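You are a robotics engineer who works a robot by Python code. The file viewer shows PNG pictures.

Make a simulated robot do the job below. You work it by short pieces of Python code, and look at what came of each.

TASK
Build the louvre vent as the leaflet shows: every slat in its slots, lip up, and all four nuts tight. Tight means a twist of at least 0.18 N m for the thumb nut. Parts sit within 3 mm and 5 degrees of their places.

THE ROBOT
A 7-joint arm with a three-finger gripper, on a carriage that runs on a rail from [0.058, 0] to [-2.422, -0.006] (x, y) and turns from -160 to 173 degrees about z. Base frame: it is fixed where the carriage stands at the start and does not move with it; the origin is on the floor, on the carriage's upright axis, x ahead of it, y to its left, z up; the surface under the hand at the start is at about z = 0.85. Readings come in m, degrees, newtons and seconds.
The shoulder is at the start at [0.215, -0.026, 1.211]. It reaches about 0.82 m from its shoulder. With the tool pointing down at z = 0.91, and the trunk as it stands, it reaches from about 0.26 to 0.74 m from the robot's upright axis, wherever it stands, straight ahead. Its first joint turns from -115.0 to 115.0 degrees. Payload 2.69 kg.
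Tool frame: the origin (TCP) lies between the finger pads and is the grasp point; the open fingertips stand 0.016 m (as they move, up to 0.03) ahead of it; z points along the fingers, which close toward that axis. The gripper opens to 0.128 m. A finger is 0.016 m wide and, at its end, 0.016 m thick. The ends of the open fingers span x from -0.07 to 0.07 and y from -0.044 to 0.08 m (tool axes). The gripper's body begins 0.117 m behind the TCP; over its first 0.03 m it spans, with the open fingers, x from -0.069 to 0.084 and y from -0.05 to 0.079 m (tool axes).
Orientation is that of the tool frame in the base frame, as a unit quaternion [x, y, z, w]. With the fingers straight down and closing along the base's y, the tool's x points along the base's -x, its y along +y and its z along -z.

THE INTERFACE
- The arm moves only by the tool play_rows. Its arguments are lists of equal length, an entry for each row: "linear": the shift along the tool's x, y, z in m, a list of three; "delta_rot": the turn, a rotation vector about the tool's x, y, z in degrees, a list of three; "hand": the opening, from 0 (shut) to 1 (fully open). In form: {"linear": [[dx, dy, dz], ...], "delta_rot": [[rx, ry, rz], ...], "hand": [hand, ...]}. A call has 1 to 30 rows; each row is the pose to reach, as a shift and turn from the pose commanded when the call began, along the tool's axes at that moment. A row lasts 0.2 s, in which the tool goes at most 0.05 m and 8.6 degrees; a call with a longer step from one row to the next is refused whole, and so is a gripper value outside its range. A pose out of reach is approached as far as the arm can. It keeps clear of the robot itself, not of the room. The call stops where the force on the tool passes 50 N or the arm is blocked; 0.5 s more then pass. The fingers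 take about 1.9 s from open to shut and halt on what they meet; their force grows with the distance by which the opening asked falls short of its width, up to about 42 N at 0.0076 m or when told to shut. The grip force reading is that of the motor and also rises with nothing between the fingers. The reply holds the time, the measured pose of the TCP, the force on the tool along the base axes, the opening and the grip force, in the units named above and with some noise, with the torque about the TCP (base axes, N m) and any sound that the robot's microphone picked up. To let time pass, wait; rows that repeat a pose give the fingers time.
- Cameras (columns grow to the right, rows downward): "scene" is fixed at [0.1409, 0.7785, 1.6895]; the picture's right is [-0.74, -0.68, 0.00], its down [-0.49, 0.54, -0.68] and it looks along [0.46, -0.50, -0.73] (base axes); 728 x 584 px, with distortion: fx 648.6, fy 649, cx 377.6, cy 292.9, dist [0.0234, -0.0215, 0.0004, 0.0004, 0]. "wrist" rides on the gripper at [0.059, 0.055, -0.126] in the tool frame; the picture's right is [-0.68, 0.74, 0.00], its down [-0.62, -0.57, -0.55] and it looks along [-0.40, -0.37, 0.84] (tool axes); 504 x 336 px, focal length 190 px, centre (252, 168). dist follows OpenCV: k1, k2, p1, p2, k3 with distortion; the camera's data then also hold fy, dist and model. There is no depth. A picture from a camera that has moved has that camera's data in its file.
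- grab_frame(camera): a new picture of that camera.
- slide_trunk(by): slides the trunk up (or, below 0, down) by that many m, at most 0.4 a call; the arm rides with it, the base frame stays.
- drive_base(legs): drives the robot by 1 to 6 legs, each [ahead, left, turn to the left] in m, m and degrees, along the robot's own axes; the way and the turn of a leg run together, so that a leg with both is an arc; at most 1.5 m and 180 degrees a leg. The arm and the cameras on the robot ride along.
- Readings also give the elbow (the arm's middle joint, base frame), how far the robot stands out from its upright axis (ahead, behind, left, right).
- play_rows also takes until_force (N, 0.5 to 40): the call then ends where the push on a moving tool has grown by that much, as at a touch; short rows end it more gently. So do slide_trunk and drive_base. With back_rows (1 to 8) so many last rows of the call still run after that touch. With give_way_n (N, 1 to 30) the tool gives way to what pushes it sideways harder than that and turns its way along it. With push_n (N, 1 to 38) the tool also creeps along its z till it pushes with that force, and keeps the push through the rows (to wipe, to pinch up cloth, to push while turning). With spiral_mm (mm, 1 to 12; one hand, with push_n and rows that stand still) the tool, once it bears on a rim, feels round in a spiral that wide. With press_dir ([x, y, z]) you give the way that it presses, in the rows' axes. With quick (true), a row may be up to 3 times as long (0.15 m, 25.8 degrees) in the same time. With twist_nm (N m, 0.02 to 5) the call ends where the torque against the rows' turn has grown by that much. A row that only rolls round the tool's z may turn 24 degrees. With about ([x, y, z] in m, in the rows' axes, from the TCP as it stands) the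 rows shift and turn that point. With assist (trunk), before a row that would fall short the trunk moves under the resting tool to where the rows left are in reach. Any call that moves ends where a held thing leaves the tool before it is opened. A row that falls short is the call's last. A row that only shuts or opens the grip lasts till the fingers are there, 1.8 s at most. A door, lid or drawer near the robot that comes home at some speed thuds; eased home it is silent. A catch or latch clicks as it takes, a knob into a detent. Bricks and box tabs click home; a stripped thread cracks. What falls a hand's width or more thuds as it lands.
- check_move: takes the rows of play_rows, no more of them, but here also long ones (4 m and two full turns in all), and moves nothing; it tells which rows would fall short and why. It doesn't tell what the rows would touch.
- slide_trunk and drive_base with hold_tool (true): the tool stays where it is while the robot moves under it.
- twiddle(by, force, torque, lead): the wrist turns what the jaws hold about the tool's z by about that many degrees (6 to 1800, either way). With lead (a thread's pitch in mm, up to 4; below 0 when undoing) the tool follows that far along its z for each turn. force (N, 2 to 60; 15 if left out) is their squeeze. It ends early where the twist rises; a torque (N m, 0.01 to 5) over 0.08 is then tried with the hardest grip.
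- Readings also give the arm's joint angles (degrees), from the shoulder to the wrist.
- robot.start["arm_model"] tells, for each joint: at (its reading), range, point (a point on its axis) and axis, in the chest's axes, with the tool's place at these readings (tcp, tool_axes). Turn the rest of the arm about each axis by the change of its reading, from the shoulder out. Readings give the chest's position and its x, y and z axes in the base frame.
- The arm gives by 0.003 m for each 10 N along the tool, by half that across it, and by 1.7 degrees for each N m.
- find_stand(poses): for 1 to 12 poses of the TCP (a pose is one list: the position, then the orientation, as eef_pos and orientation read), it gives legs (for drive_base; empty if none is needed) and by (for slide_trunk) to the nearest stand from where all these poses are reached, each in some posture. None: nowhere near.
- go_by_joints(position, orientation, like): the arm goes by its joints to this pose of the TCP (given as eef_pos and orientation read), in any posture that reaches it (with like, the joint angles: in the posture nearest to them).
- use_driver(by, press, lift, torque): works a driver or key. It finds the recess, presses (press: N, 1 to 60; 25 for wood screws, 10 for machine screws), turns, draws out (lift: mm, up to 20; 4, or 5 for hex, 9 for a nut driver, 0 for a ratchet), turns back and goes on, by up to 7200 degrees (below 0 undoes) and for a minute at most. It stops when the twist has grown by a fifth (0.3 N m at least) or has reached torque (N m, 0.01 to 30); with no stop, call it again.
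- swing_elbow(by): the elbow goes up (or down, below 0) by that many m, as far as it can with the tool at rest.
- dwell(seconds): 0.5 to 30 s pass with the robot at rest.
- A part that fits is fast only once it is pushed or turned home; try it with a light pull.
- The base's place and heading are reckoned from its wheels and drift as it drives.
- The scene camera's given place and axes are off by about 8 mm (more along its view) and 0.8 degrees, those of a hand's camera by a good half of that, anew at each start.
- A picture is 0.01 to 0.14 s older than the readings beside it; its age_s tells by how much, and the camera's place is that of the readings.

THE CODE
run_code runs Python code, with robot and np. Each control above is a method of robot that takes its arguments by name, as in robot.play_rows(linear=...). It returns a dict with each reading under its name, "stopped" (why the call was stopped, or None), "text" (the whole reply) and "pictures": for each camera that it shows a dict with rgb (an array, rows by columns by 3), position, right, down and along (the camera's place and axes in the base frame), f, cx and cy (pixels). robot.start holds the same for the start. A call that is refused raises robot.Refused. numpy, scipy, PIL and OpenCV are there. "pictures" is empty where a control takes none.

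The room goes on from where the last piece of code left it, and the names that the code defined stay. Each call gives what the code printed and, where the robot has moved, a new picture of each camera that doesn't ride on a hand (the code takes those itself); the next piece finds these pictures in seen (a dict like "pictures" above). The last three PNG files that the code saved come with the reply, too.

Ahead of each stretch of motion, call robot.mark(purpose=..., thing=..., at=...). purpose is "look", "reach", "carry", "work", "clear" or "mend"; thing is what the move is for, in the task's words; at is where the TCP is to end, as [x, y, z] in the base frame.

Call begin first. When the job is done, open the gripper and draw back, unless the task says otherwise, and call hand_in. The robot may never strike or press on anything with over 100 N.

Request:
begin()

```text
The code runs in /workdir/runs/start0.
time_s: 0.0
eef_pos: [0.5399, -0.1402, 1.1533]
orientation: [0.001, 1.0, 0.0, 0.0]
ft_force: [-0.7, 0.1, -0.6]
wrist_torque: [-0.02, 0.01, -0.01]
grip_width: 0.128
grasp_force: 0.0
joint angles: [9.5, 9.8, 17.0, 97.0, -22.0, 78.0, -41.3]
elbow: [0.3252, -0.0674, 1.4961]
trunk travel left (down, up): [-0.848, 0.142]
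robot x, y, heading: [-0.0023, -0.0022, -0.0]
stands out: [0.621, 2.632, 0.22, 0.219]
chest position: [-0.0001, -0.0005, 1.2303]
chest axes: [[1.0, 0.0, 0.0], [0.0, 1.0, 0.0], [0.0, 0.0, 1.0]]
at 0 s; pictures: scene
```

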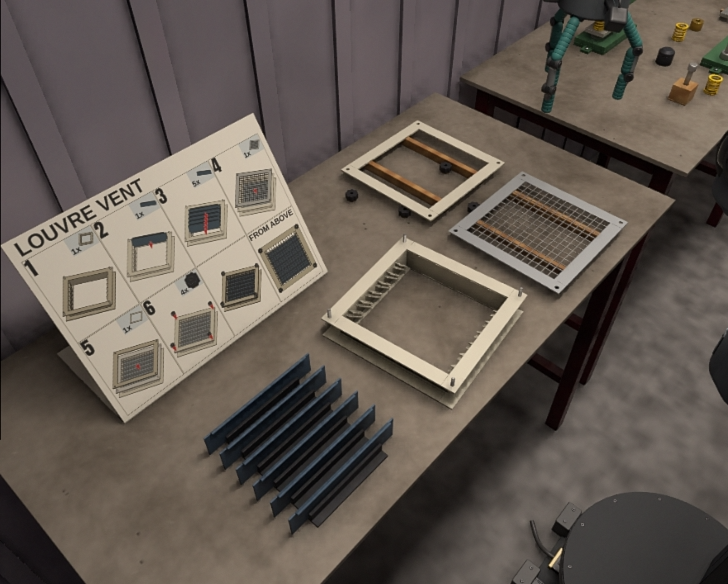

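```python
from PIL import Image
import cv2
print(robot.start.keys())
print(robot.start['text'])
print(robot.start['arm_model'])
p=robot.start['pictures']
for k,v in p.items():
    print(k,{a:b for a,b in v.items() if a!='rgb'})
s=robot.grab_frame(camera='scene')
print(s.keys())
w=robot.grab_frame(camera='wrist')
print({a:b for a,b in w['pictures']['wrist'].items() if a!='rgb'})
im=p['scene']['rgb']
def crop(im,x0,y0,x1,y1,s,name):
    c=cv2.resize(np.ascontiguousarray(im[y0:y1,x0:x1]),None,fx=s,fy=s,interpolation=cv2.INTER_CUBIC)
    Image.fromarray(c).save(name)
crop(im,0,100,340,430,4,'leaf.png')
crop(im,310,100,640,420,4,'parts.png')
crop(w['pictures']['wrist']['rgb'],0,0,504,336,2,'w.png')
```

```text
dict_keys(['stopped', 'text', 'time_s', 'eef_pos', 'orientation', 'ft_force', 'wrist_torque', 'grip_width', 'grasp_force', 'joint angles', 'elbow', 'trunk travel left (down, up)', 'robot x, y, heading', 'stands out', 'chest position', 'chest axes', 'pictures', 'arm_model'])
time_s: 0.0
eef_pos: [0.5399, -0.1402, 1.1533]
orientation: [0.001, 1.0, 0.0, 0.0]
ft_force: [-0.7, 0.1, -0.6]
wrist_torque: [-0.02, 0.01, -0.01]
grip_width: 0.128
grasp_force: 0.0
joint angles: [9.5, 9.8, 17.0, 97.0, -22.0, 78.0, -41.3]
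elbow: [0.3252, -0.0674, 1.4961]
trunk travel left (down, up): [-0.848, 0.142]
robot x, y, heading: [-0.0023, -0.0022, -0.0]
stands out: [0.621, 2.632, 0.22, 0.219]
chest position: [-0.0001, -0.0005, 1.2303]
chest axes: [[1.0, 0.0, 0.0], [0.0, 1.0, 0.0], [0.0, 0.0, 1.0]]
{'at': [9.46, 9.84, 17.01, 96.95, -22.04, 77.98, -41.33], 'range': [[-112.0, 112.0], [-135.0, 135.0], [-18.0, 155.0], [2.0, 147.0], [-164.0, 164.0], [-164.0, 164.0], [-172.0, 172.0]], 'point': [[0.06, 0.0, -0.1], [0.2149, -0.0258, -0.02], [0.2149, -0.0258, 0.0], [0.3259, -0.0647, 0.2644], [0.4036, -0.092, 0.2662], [0.5403, -0.1398, 0.2018], [0.5403, -0.1398, 0.1318]], 'axis': [[0.0, 0.0, -1.0], [0.0, 0.0, -1.0], [0.3306, 0.9438, 0.0], [0.3306, 0.9438, 0.0], [0.8624, -0.3021, -0.4062], [0.5722, 0.65, -0.5], [0.0001, 0.0001, -1.0]], 'slides': [False, False, False, False, False, False, False], 'tcp': [0.5404, -0.1398, -0.0782], 'tool_axes': [[-1.0, 0.0005, -0.0001], [0.0005, 1.0, 0.0001], [0.0001, 0.0001, -1.0]]}
scene {'position': array([0.1409, 0.7785, 1.6895]), 'right': array([-0.7367, -0.6763,  0.    ]), 'down': array([-0.4929,  0.5369, -0.6847]), 'along': array([ 0.463 , -0.5044, -0.7288]), 'f': 648.6, 'cx': 377.6, 'cy': 292.9, 'fy': 649.0, 'dist': array([ 0.0234, -0.0215,  0.0004,  0.0004,  0.    ]), 'model': 'radial', 'age_s': 0.105}
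wrist {'position': array([ 0.4802, -0.0849,  1.2786]), 'right': array([ 0.6766,  0.7363, -0.0013]), 'down': array([ 0.6166, -0.5656,  0.5476]), 'along': array([ 0.4025, -0.3713, -0.8368]), 'f': 190.2, 'cx': 252.0, 'cy': 168.0, 'age_s': 0.116}
dict_keys(['stopped', 'text', 'taken', 'pictures'])
{'position': array([ 0.4802, -0.0849,  1.2786]), 'right': array([ 0.6766,  0.7363, -0.0013]), 'down': array([ 0.6166, -0.5656,  0.5476]), 'along': array([ 0.4025, -0.3713, -0.8368]), 'f': 190.2, 'cx': 252.0, 'cy': 168.0, 'age_s': 0.116}
at 0 s; pictures: leaf.png, parts.png, w.png
```

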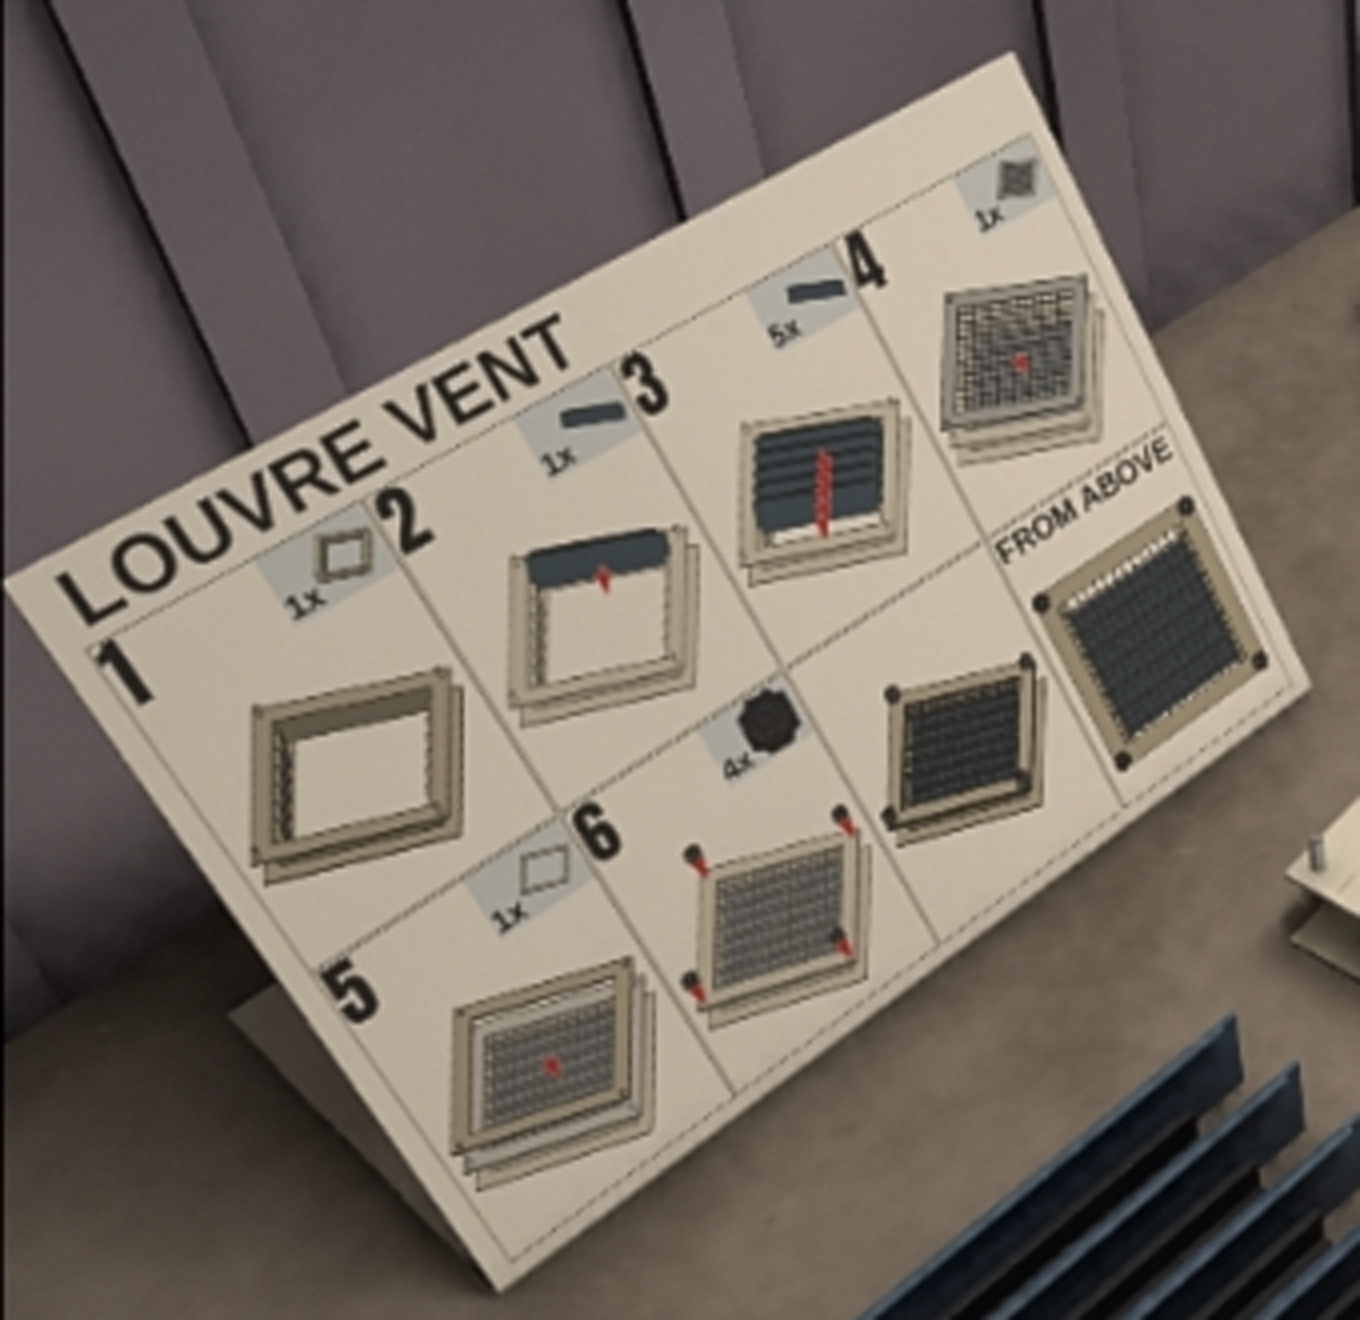

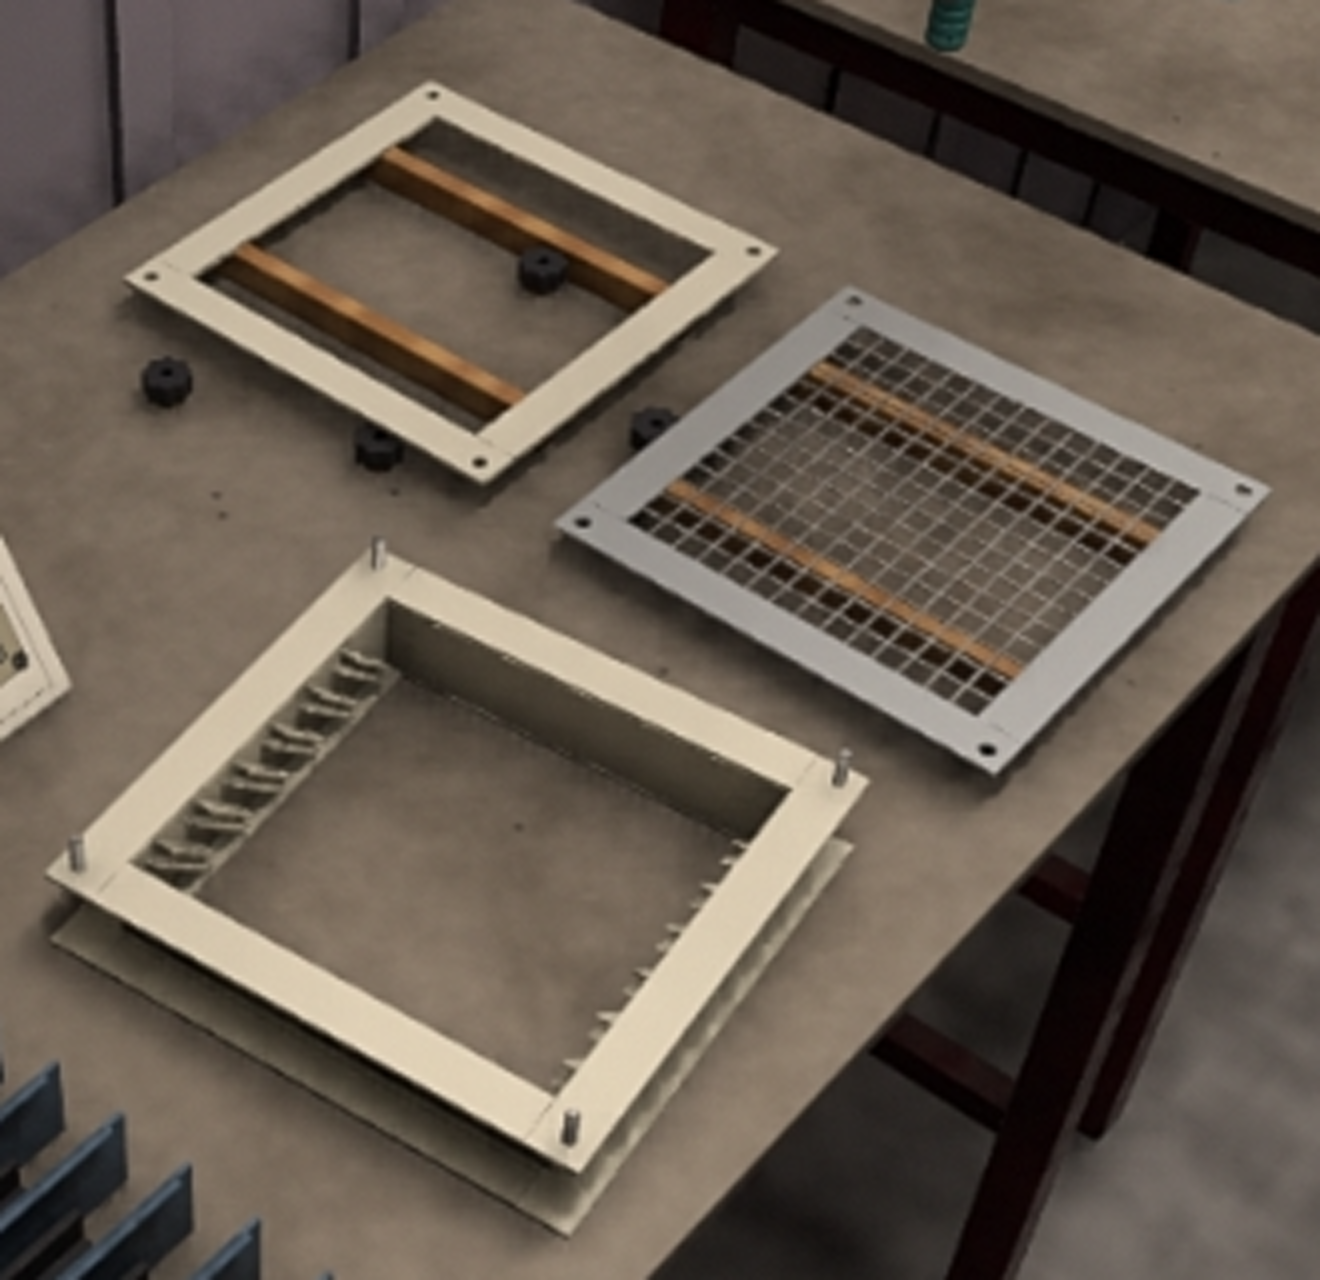

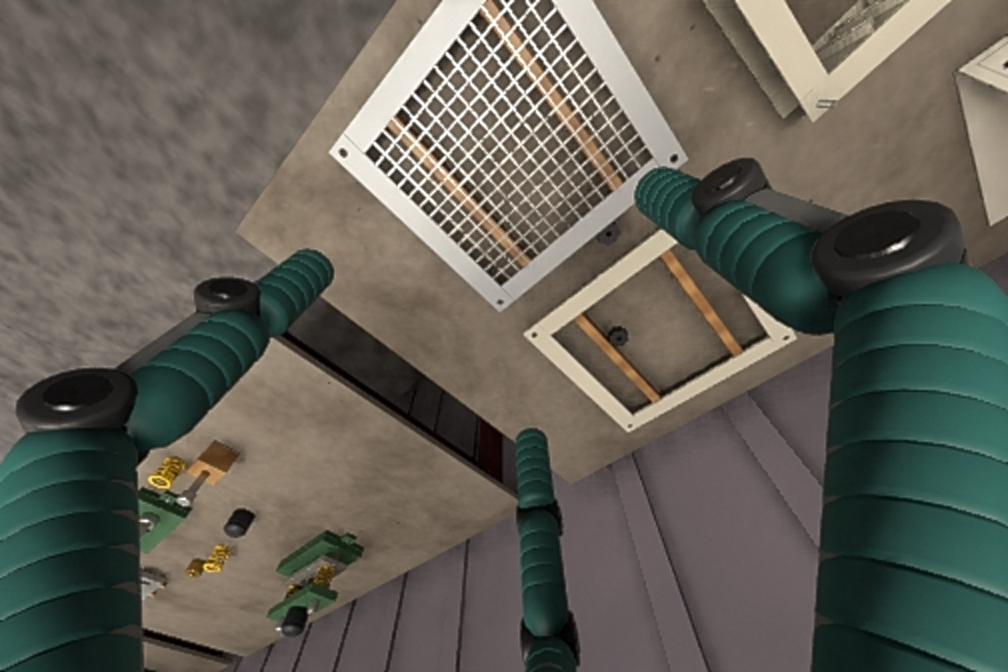

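```python
def avg(cam,n=12):
    acc=None
    for i in range(n):
        r=robot.grab_frame(camera=cam)['pictures'][cam]
        acc=r['rgb'].astype(np.float32) if acc is None else acc+r['rgb']
    r=dict(r); r['rgb']=np.clip(acc/n+.5,0,255).astype(np.uint8); r['f32']=acc/n
    return r
S0=avg('scene',16); W0=avg('wrist',12)
def crop(im,x0,y0,x1,y1,s,name,gamma=1.0):
    c=cv2.resize(np.ascontiguousarray(im[y0:y1,x0:x1]).astype(np.float32),None,fx=s,fy=s,interpolation=cv2.INTER_CUBIC)
    c=(np.clip(c/255,0,1)**gamma*255).astype(np.uint8)
    Image.fromarray(c).save(name)
crop(S0['f32'],190,340,410,550,6,'slats.png',0.55)
crop(S0['f32'],310,225,530,415,6,'hous.png',0.9)
src=np.float32([[1,245],[253,113],[327,271],[125,422]])
dst=np.float32([[0,0],[1500,0],[1500,1060],[0,1060]])
H=cv2.getPerspectiveTransform(src,dst)
Image.fromarray(np.clip(cv2.warpPerspective(S0['f32'],H,(1500,1060),flags=cv2.INTER_CUBIC),0,255).astype(np.uint8)).save('leaf.png')
```

```text
at 0 s; pictures: slats.png, hous.png, leaf.png
```

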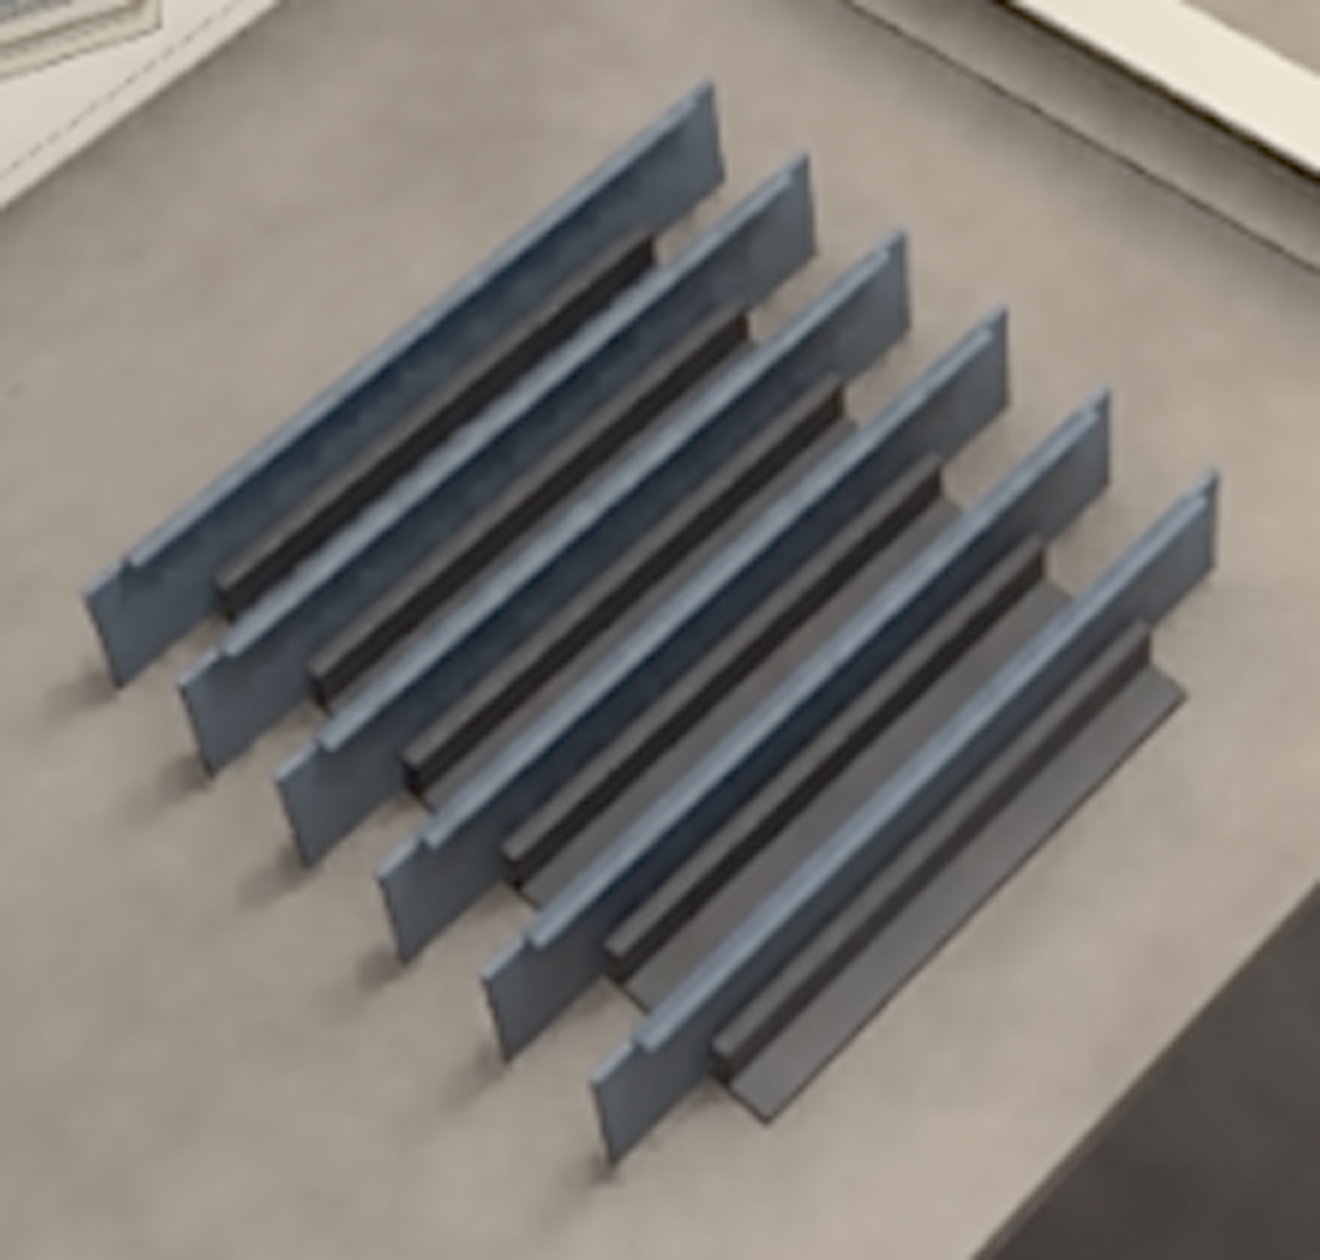

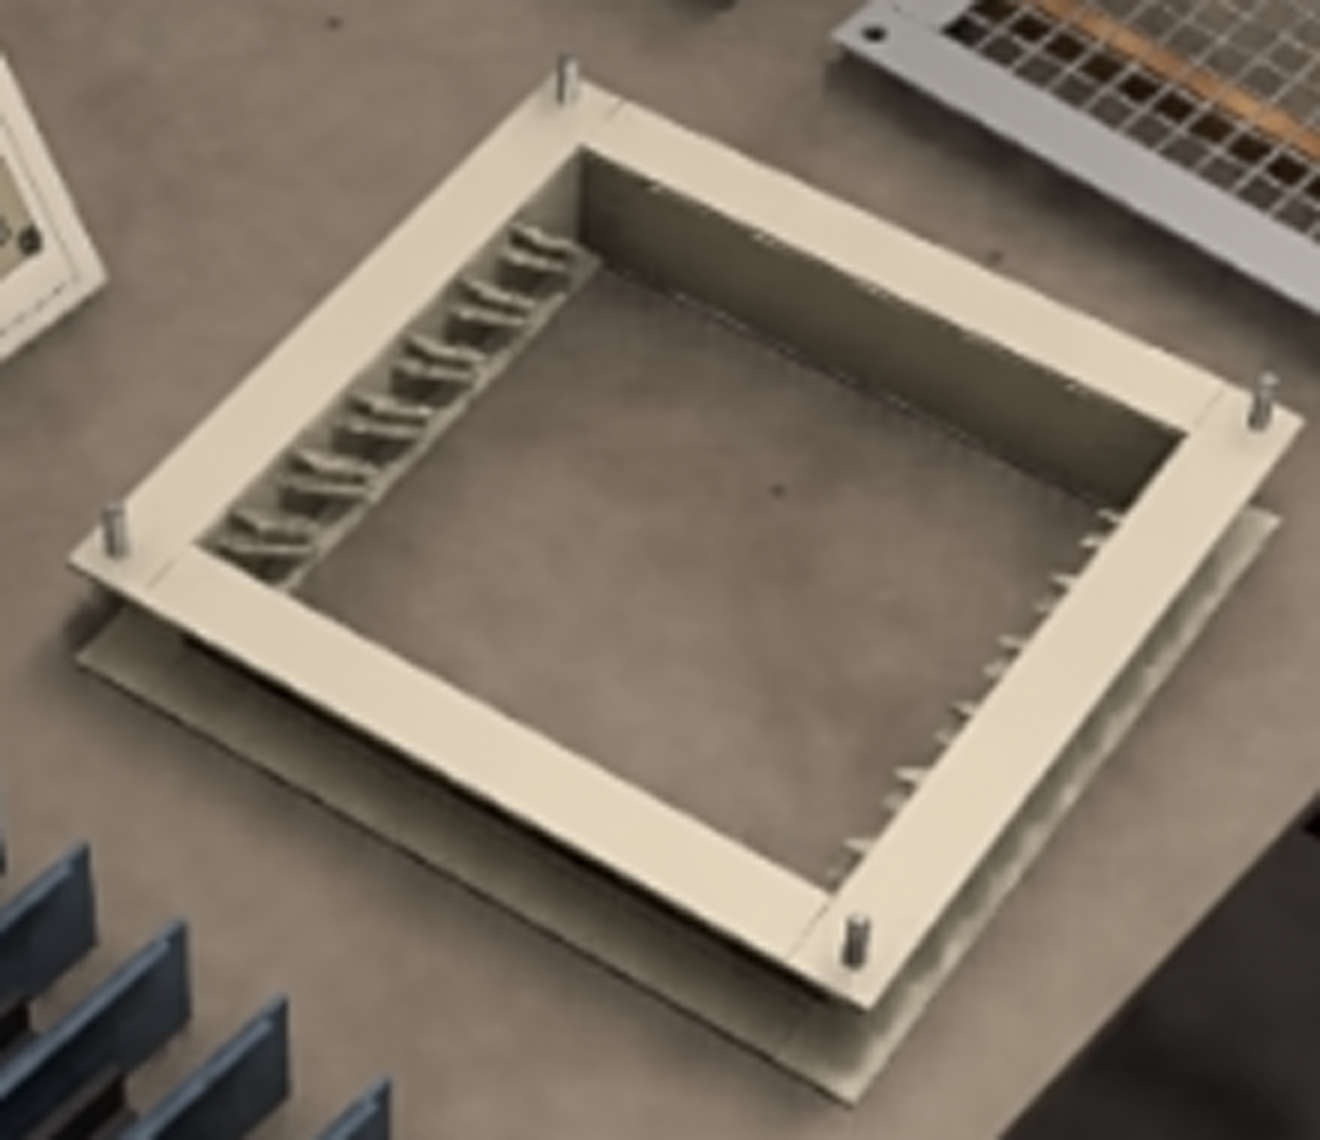

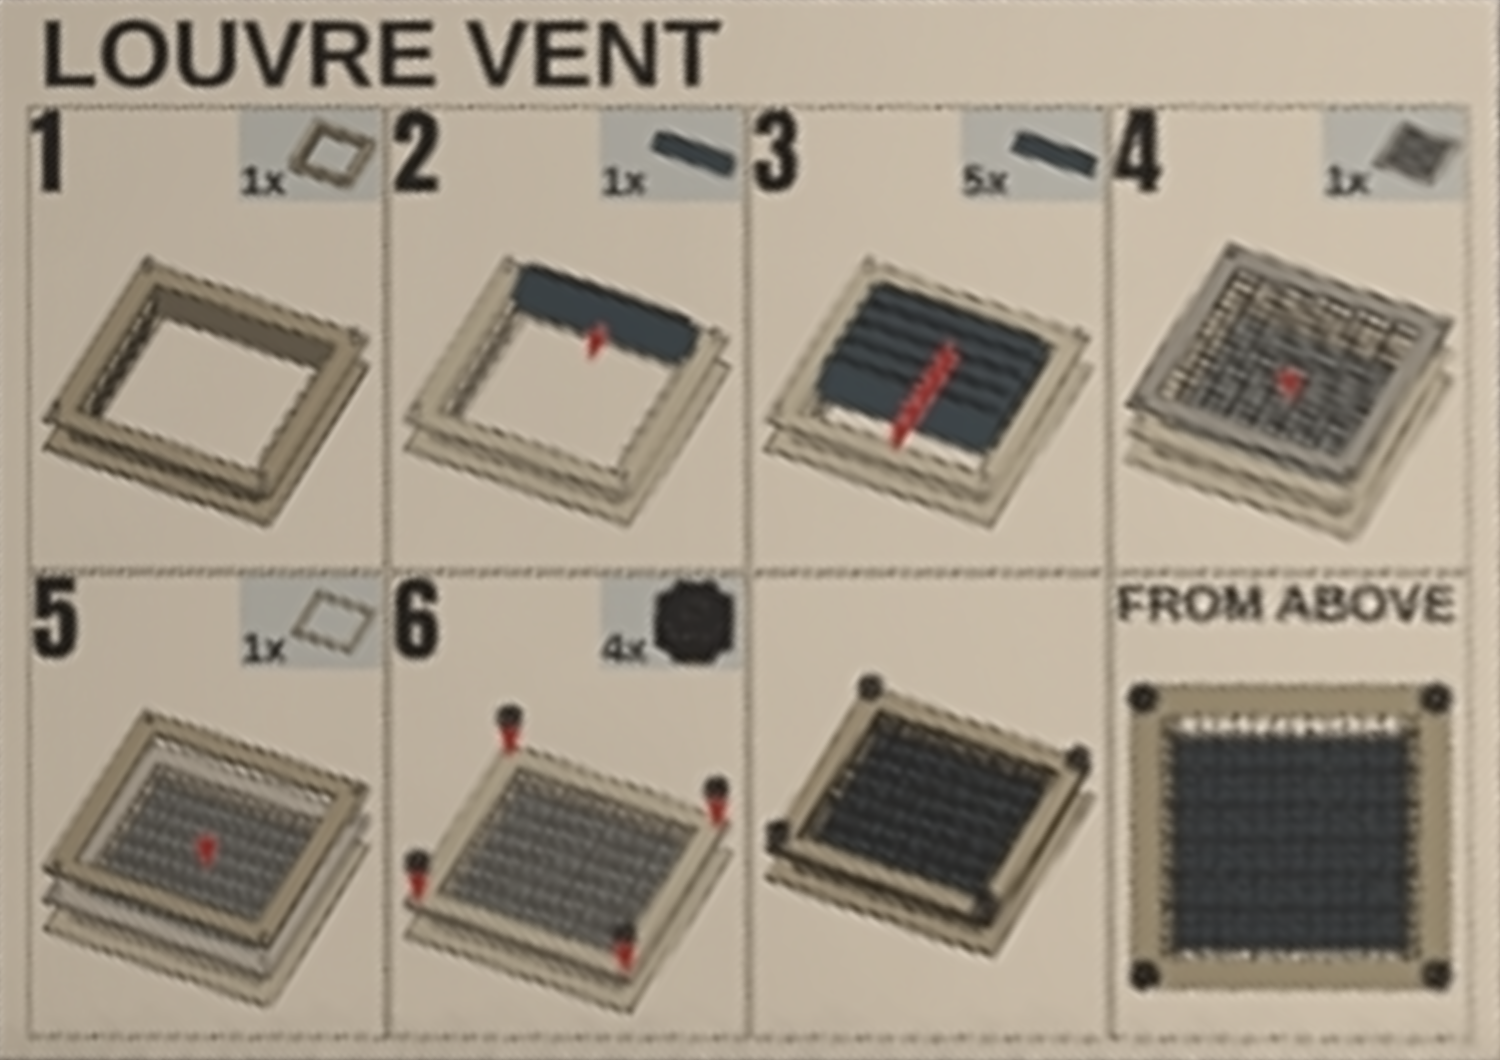

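```python
from scipy.spatial.transform import Rotation as Rot
from scipy.optimize import least_squares
np.set_printoptions(precision=4,suppress=True,linewidth=160)
def camR(c):
    M=np.array([c['right'],c['down'],c['along']],float)
    U,_,Vt=np.linalg.svd(M); return U@Vt
def KD(c):
    K=np.array([[c['f'],0,c['cx']],[0,c.get('fy',c['f']),c['cy']],[0,0,1.]])
    return K,np.array(c.get('dist',np.zeros(5)),float)
def proj(c,P):
    P=np.atleast_2d(np.array(P,float)); K,D=KD(c)
    q=(P-np.array(c['position']))@camR(c).T
    x=q[:,0]/q[:,2];y=q[:,1]/q[:,2];r2=x*x+y*y
    k=1+D[0]*r2+D[1]*r2*r2+D[4]*r2**3
    xd=x*k+2*D[2]*x*y+D[3]*(r2+2*x*x); yd=y*k+D[2]*(r2+2*y*y)+2*D[3]*x*y
    return np.c_[K[0,0]*xd+K[0,2],K[1,1]*yd+K[1,2]]
def ray(c,uv):
    K,D=KD(c); uv=np.atleast_2d(np.array(uv,float))
    n=cv2.undistortPoints(uv.reshape(-1,1,2),K,D).reshape(-1,2)
    d=np.c_[n,np.ones(len(n))]@camR(c)
    return d/np.linalg.norm(d,axis=1)[:,None]
def onz(c,uv,z):
    d=ray(c,uv); p=np.array(c['position']); t=(z-p[2])/d[:,2]
    return p+d*t[:,None]
def tri(obs):
    A=np.zeros((3,3));b=np.zeros(3)
    for c,uv in obs:
        d=ray(c,uv)[0];M=np.eye(3)-np.outer(d,d);A+=M;b+=M@np.array(c['position'])
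    P=np.linalg.solve(A,b)
    return P,[ (proj(c,P)[0]-np.array(uv)).round(1) for c,uv in obs]
def un(x0,y0,s,pts): return (np.array(pts,float)+.5)/s-.5+np.array([x0,y0])
# holes in mesh and frame: scene (4x crop from 310,100), wrist (2x)
sc=un(310,100,4,[[853,301],[1243,489],[582,523],[433,94],[753,251],[151,276],[378,566],[378,540],[542,262],[654,420]])
wr=un(0,0,2,[[499,301],[343,153],[674,158],[630,426],[534,335],[786,338],[818,104],[834,103],[618,336],[609,234]])
for a,b in zip(sc,wr): print(tri([(S0,a),(W0,b)]))
hs=un(310,225,6,[[68,557],[565,65],[1304,421],[868,1005],[190,543],[582,146],[1187,432],[833,897]])
print(onz(S0,hs,0.90))
print(onz(S0,un(310,225,6,[[76,658],[1281,519],[850,1105]]),0.852))
crop(W0['f32'],320,0,504,120,7,'w.png')
```

```text
(array([ 0.6453, -0.2302,  0.8794]), [array([6.2, 3.1]), array([4.9, 3.3])])
(array([ 0.4267, -0.2208,  0.8959]), [array([ 6.5, -0.8]), array([6.8, 1.5])])
(array([ 0.6449, -0.    ,  0.8771]), [array([5.2, 3.8]), array([4.8, 3.9])])
(array([ 0.9459, -0.2413,  0.8644]), [array([1.9, 4.1]), array([1.7, 3.1])])
(array([ 0.7132, -0.2353,  0.8731]), [array([4.8, 3.8]), array([3.7, 3.4])])
(array([ 0.9354, -0.0006,  0.8724]), [array([2.3, 4.4]), array([2.6, 3.3])])
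(array([0.6814, 0.1075, 0.8988]), [array([4.4, 4.3]), array([5. , 4.2])])
(array([0.681 , 0.1091, 0.9156]), [array([4.3, 4.3]), array([5.1, 4.4])])
(array([ 0.796 , -0.16  ,  0.8631]), [array([4.1, 4.9]), array([3.4, 3.9])])
(array([ 0.6682, -0.0893,  0.8719]), [array([5.3, 3.9]), array([4.5, 3.8])])
[[0.6731 0.3339 0.9   ]
 [0.7045 0.0941 0.9   ]
 [0.4567 0.0672 0.9   ]
 [0.4259 0.3027 0.9   ]
 [0.6525 0.3081 0.9   ]
 [0.6771 0.1179 0.9   ]
 [0.4781 0.0926 0.9   ]
 [0.4521 0.2831 0.9   ]]
[[0.677  0.3313 0.852 ]
 [0.4592 0.0609 0.852 ]
 [0.4279 0.3008 0.852 ]]
at 0 s; pictures: w.png
```

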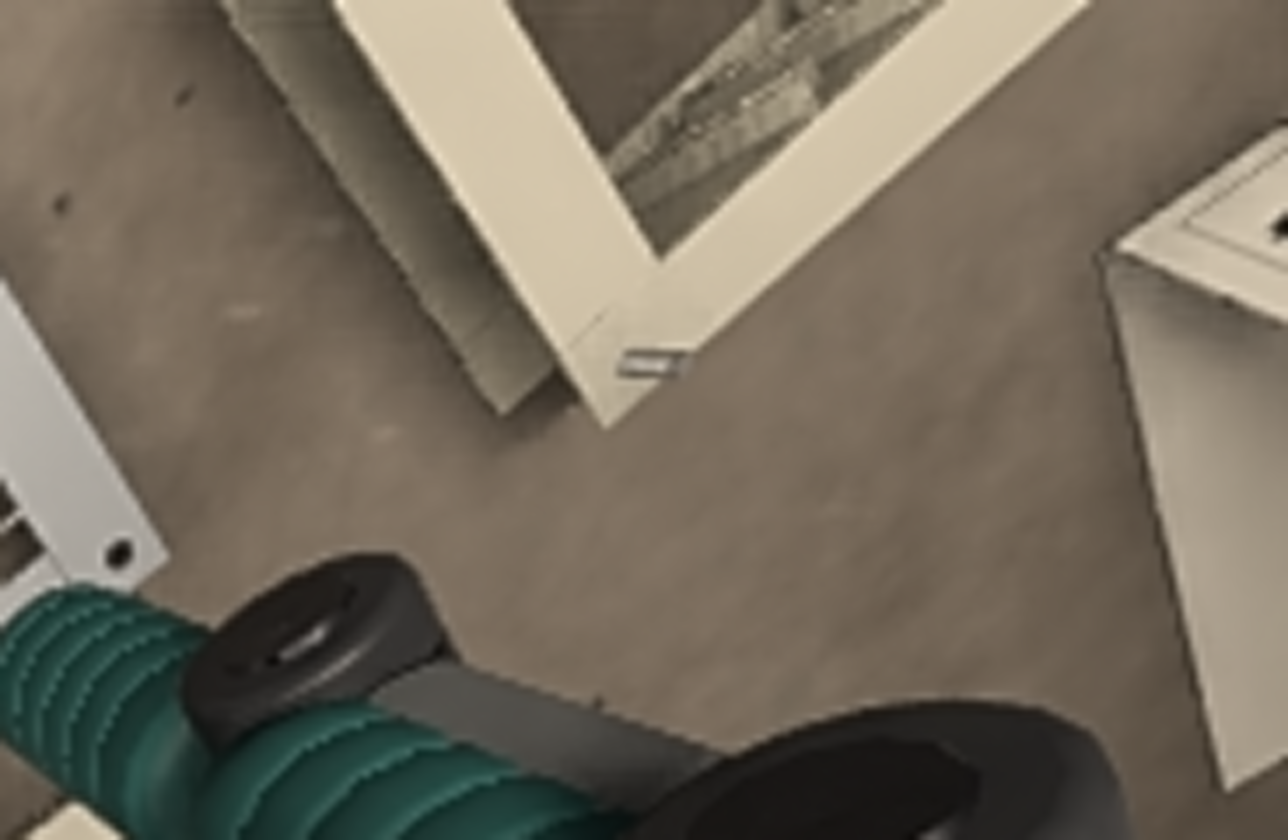

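```python
crop(S0['f32'],520,0,660,125,8,'fing.png',0.6)
crop(S0['f32'],335,245,425,335,14,'slots.png',0.9)
im=cv2.warpPerspective(S0['f32'],H,(1500,1060),flags=cv2.INTER_LANCZOS4)
crop(im,390,100,1110,560,2,'leaf.png',0.55)
z=0.85
tops=un(190,340,6,[[84,596],[180,686],[276,780],[378,878],[482,978],[591,1083],[710,82],[805,153],[902,229],[1003,307],[1108,388],[1217,470]])
bots=un(190,340,6,[[117,689],[210,776],[304,868],[403,963],[505,1060],[611,1164],[723,180],[817,251],[911,326],[1009,402],[1110,484],[1215,568]])
print(onz(S0,bots,0.853))
for zz in (0.885,0.89,0.895): print(onz(S0,tops,zz)-onz(S0,bots,0.853))
```

```text
[[0.6357 0.5962 0.853 ]
 [0.6013 0.5954 0.853 ]
 [0.567  0.5953 0.853 ]
 [0.5324 0.5949 0.853 ]
 [0.4981 0.5943 0.853 ]
 [0.4633 0.5942 0.853 ]
 [0.6383 0.3956 0.853 ]
 [0.6035 0.3947 0.853 ]
 [0.5689 0.3948 0.853 ]
 [0.5345 0.3943 0.853 ]
 [0.4994 0.3947 0.853 ]
 [0.4644 0.3947 0.853 ]]
[[ 0.0062 -0.0027  0.032 ]
 [ 0.0054 -0.0025  0.032 ]
 [ 0.005  -0.0023  0.032 ]
 [ 0.0044 -0.0021  0.032 ]
 [ 0.004  -0.0017  0.032 ]
 [ 0.0038 -0.0019  0.032 ]
 [ 0.0064 -0.0048  0.032 ]
 [ 0.0065 -0.0046  0.032 ]
 [ 0.0059 -0.0046  0.032 ]
 [ 0.0052 -0.0043  0.032 ]
 [ 0.005  -0.0049  0.032 ]
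 [ 0.005  -0.0056  0.032 ]]
[[ 0.0031 -0.0015  0.037 ]
 [ 0.0025 -0.0013  0.037 ]
 [ 0.0023 -0.0011  0.037 ]
 [ 0.0019 -0.0009  0.037 ]
 [ 0.0017 -0.0006  0.037 ]
 [ 0.0018 -0.0007  0.037 ]
 [ 0.0033 -0.0023  0.037 ]
 [ 0.0036 -0.0022  0.037 ]
 [ 0.0032 -0.0022  0.037 ]
 [ 0.0028 -0.0019  0.037 ]
 [ 0.0028 -0.0025  0.037 ]
 [ 0.003  -0.0032  0.037 ]]
[[ 0.     -0.0004  0.042 ]
 [-0.0004 -0.0002  0.042 ]
 [-0.0003  0.      0.042 ]
 [-0.0006  0.0002  0.042 ]
 [-0.0005  0.0006  0.042 ]
 [-0.0002  0.0005  0.042 ]
 [ 0.0002  0.0001  0.042 ]
 [ 0.0006  0.0002  0.042 ]
 [ 0.0005  0.0002  0.042 ]
 [ 0.0003  0.0005  0.042 ]
 [ 0.0005 -0.0001  0.042 ]
 [ 0.001  -0.0008  0.042 ]]
at 0 s; pictures: fing.png, slots.png, leaf.png
```

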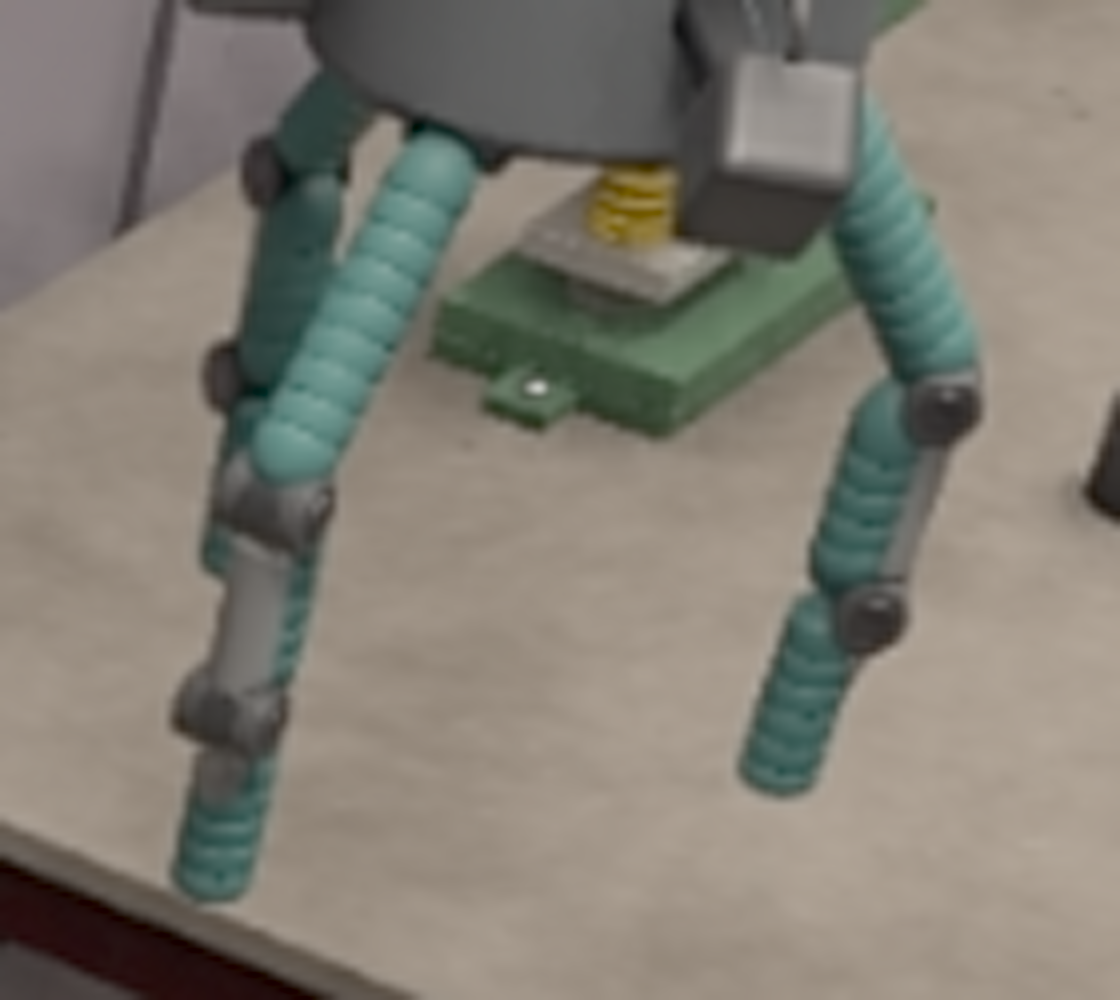

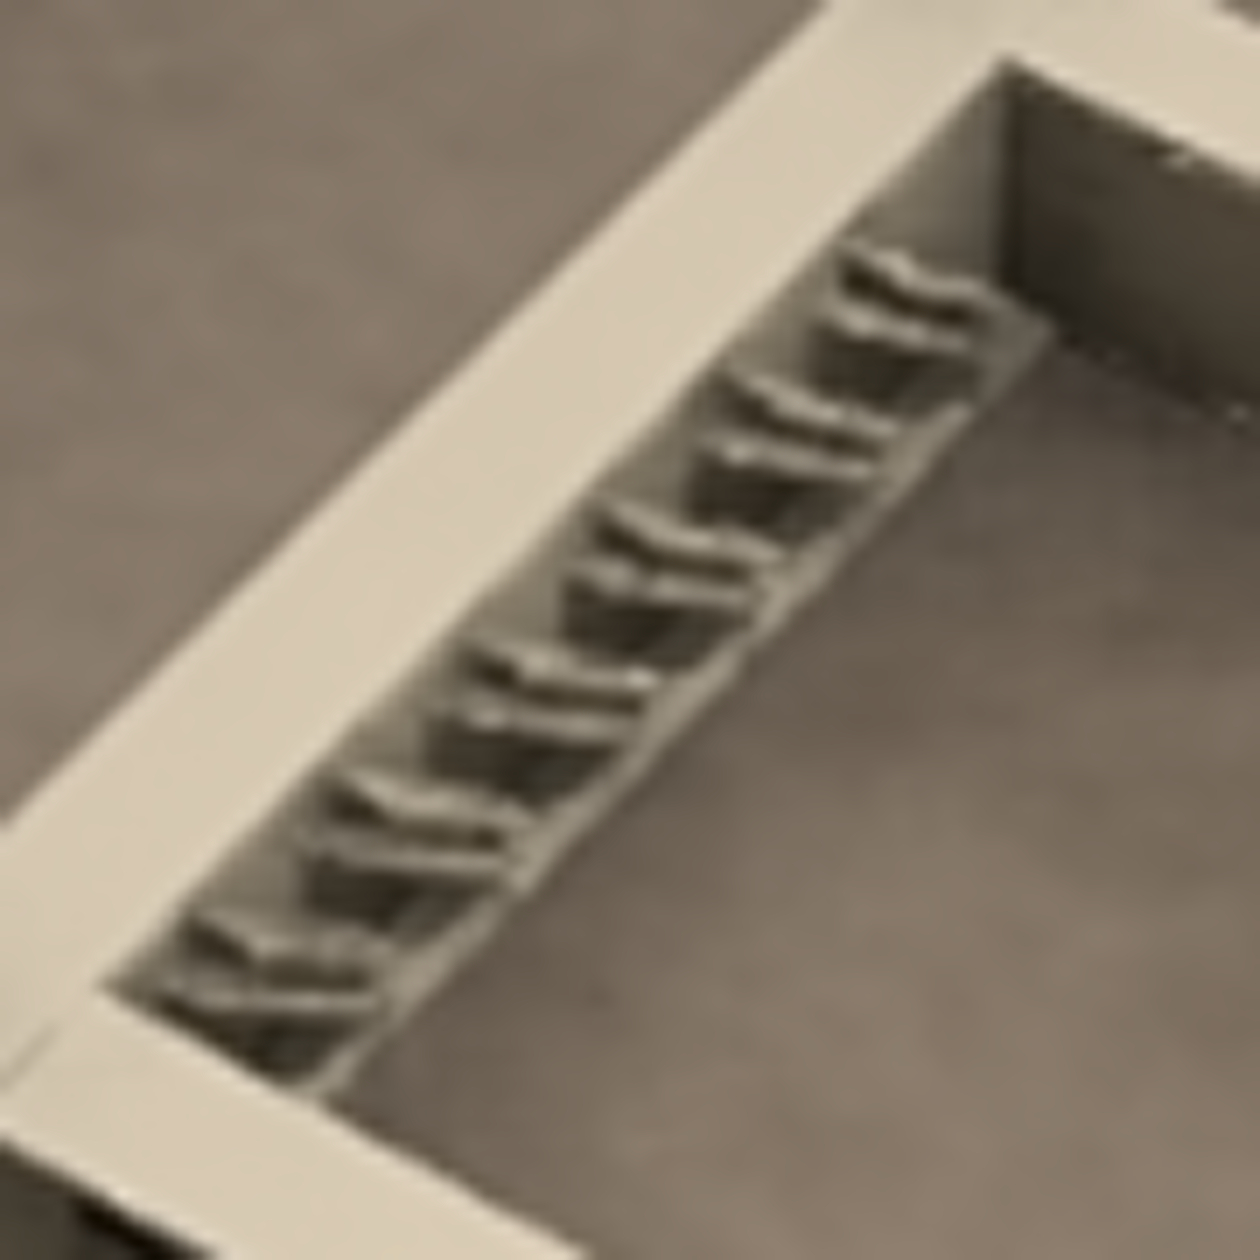

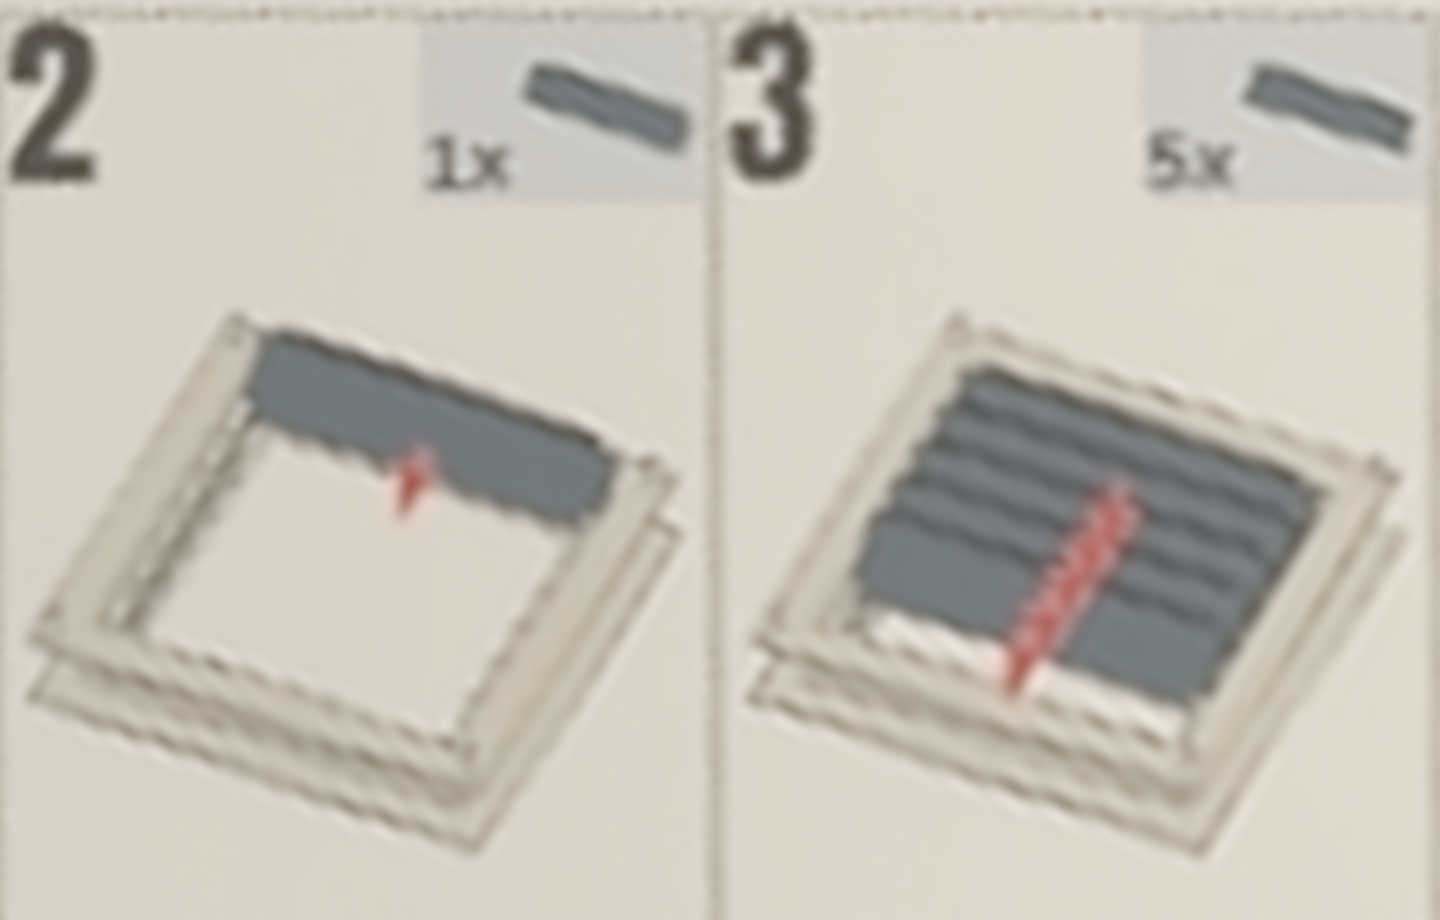

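```python
print('nuts',onz(S0,un(310,100,4,[[167,373],[379,441],[542,262],[654,420]]),0.862))
print('cover',onz(S0,un(310,100,4,[[433,94],[753,251],[479,462],[151,276]]),0.869))
print('mesh',onz(S0,un(310,100,4,[[853,301],[1243,489],[987,750],[582,523]]),0.869))
print('studs',onz(S0,un(310,225,6,[[567,100],[1260,422],[855,962],[116,552]]),0.90))
print('table',onz(S0,[[440,94],[674,198],[326,583],[60,346]],0.85))
print('leaflet',onz(S0,[[327,271],[125,422],[57,354]],0.85))
AM=robot.start['arm_model']
q0=np.array(AM['at']);PT=np.array(AM['point']);AX=np.array(AM['axis']);AX/=np.linalg.norm(AX,axis=1)[:,None];RNG=np.array(AM['range'])
def fk(q,full=False):
    R=np.eye(3);t=np.zeros(3);pts=[]
    for i in range(7):
        pts.append(R@PT[i]+t)
        Ri=Rot.from_rotvec(AX[i]*np.radians(q[i]-q0[i])).as_matrix()
        t=t+R@(PT[i]-Ri@PT[i]);R=R@Ri
    p=R@np.array(AM['tcp'])+t;Rt=R@np.array(AM['tool_axes']).T
    return (p,Rt,np.array(pts)) if full else (p,Rt)
def Rz(a): return Rot.from_euler('z',a,degrees=True).as_matrix()
def Rx(a): return Rot.from_euler('x',a,degrees=True).as_matrix()
def Ry(a): return Rot.from_euler('y',a,degrees=True).as_matrix()
RD=np.diag([-1.,1,-1])
def pose7(p,R): return [float(x) for x in p]+[float(x) for x in Rot.from_matrix(R).as_quat()]
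for nm,p,R in [('rackA far',[0.637,0.495,0.91],Rz(90)@RD),('rackB far',[0.637,0.495,0.91],Rz(-90)@RD),('rackB 2',[0.603,0.495,0.91],Rz(-90)@RD),('rackB near',[0.464,0.495,0.91],Rz(-90)@RD),
  ('housA',[0.555,0.31,0.92],Rz(7)@Rx(-45)@Rz(180)@RD),('housB',[0.555,0.31,0.92],Rz(7)@Rx(-45)@RD),
  ('nut',[0.796,-0.16,0.88],RD),('nut',[0.89,0.06,0.88],RD)]:
    r=robot.find_stand(poses=[pose7(p,R)]); print(nm,r['text'])
```

```text
nuts [[ 0.8959  0.0354  0.862 ]
 [ 0.7805  0.003   0.862 ]
 [ 0.8141 -0.169   0.862 ]
 [ 0.6897 -0.1025  0.862 ]]
cover [[ 0.9557 -0.2458  0.869 ]
 [ 0.7315 -0.2447  0.869 ]
 [ 0.7286 -0.0114  0.869 ]
 [ 0.953  -0.0116  0.869 ]]
mesh [[ 0.6673 -0.2436  0.869 ]
 [ 0.4445 -0.2442  0.869 ]
 [ 0.4415 -0.0108  0.869 ]
 [ 0.6638 -0.0098  0.869 ]]
studs [[0.6937 0.1056 0.9   ]
 [0.4654 0.0758 0.9   ]
 [0.436  0.2948 0.9   ]
 [0.6649 0.3239 0.9   ]]
table [[ 1.0187 -0.4072  0.85  ]
 [ 0.4074 -0.4095  0.85  ]
 [ 0.3863  0.6064  0.85  ]
 [ 0.9779  0.6385  0.85  ]]
leaflet [[0.7798 0.2197 0.85  ]
 [0.7734 0.6469 0.85  ]
 [0.9662 0.6502 0.85  ]]
rackA far legs: None
by: None
rackB far legs: None
by: None
rackB 2 legs: None
by: None
rackB near legs: [[0.0556, 0.0001, 0.0], [0.0, 0.0, 60.0]]
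by: 0.0
housA legs: [[0.0556, 0.0001, 0.0], [0.0, 0.0, 60.0]]
by: -0.1
housB legs: [[0.0556, 0.0001, 0.0], [0.0, 0.0, 60.0]]
by: -0.1
nut legs: None
by: None
nut legs: None
by: None
at 0 s; pictures: scene
```

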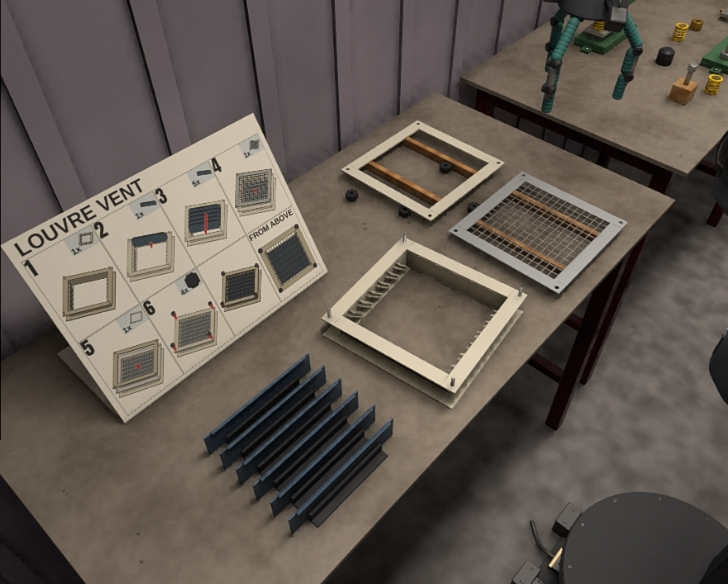

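```python
robot.mark(purpose='reach',thing='first slat',at=[0.579,0.195,1.153])
r=robot.drive_base(legs=[[0.056,0,0],[0,0,35]])
print(r['text'])
W1=avg('wrist',10)
crop(W1['f32'],0,0,504,336,3,'w.png')
```

```text
time_s: 2.5
eef_pos: [0.5742, 0.2015, 1.1538]
orientation: [-0.306, 0.952, -0.001, 0.0]
ft_force: [0.8, 0.4, 0.2]
wrist_torque: [0.0, -0.03, -0.01]
grip_width: 0.128
grasp_force: 0.0
joint angles: [9.4, 9.8, 17.0, 96.9, -22.3, 78.0, -41.1]
elbow: [0.3581, 0.1398, 1.4968]
trunk travel left (down, up): [-0.848, 0.142]
robot x, y, heading: [0.0573, 0.0007, 35.8]
stands out: [0.62, 2.257, 1.662, 0.225]
chest position: [0.055, 0.0006, 1.2309]
chest axes: [[0.812, 0.5837, 0.0001], [-0.5837, 0.812, -0.0005], [-0.0004, 0.0003, 1.0]]
at 2 s; pictures: scene, w.png
```

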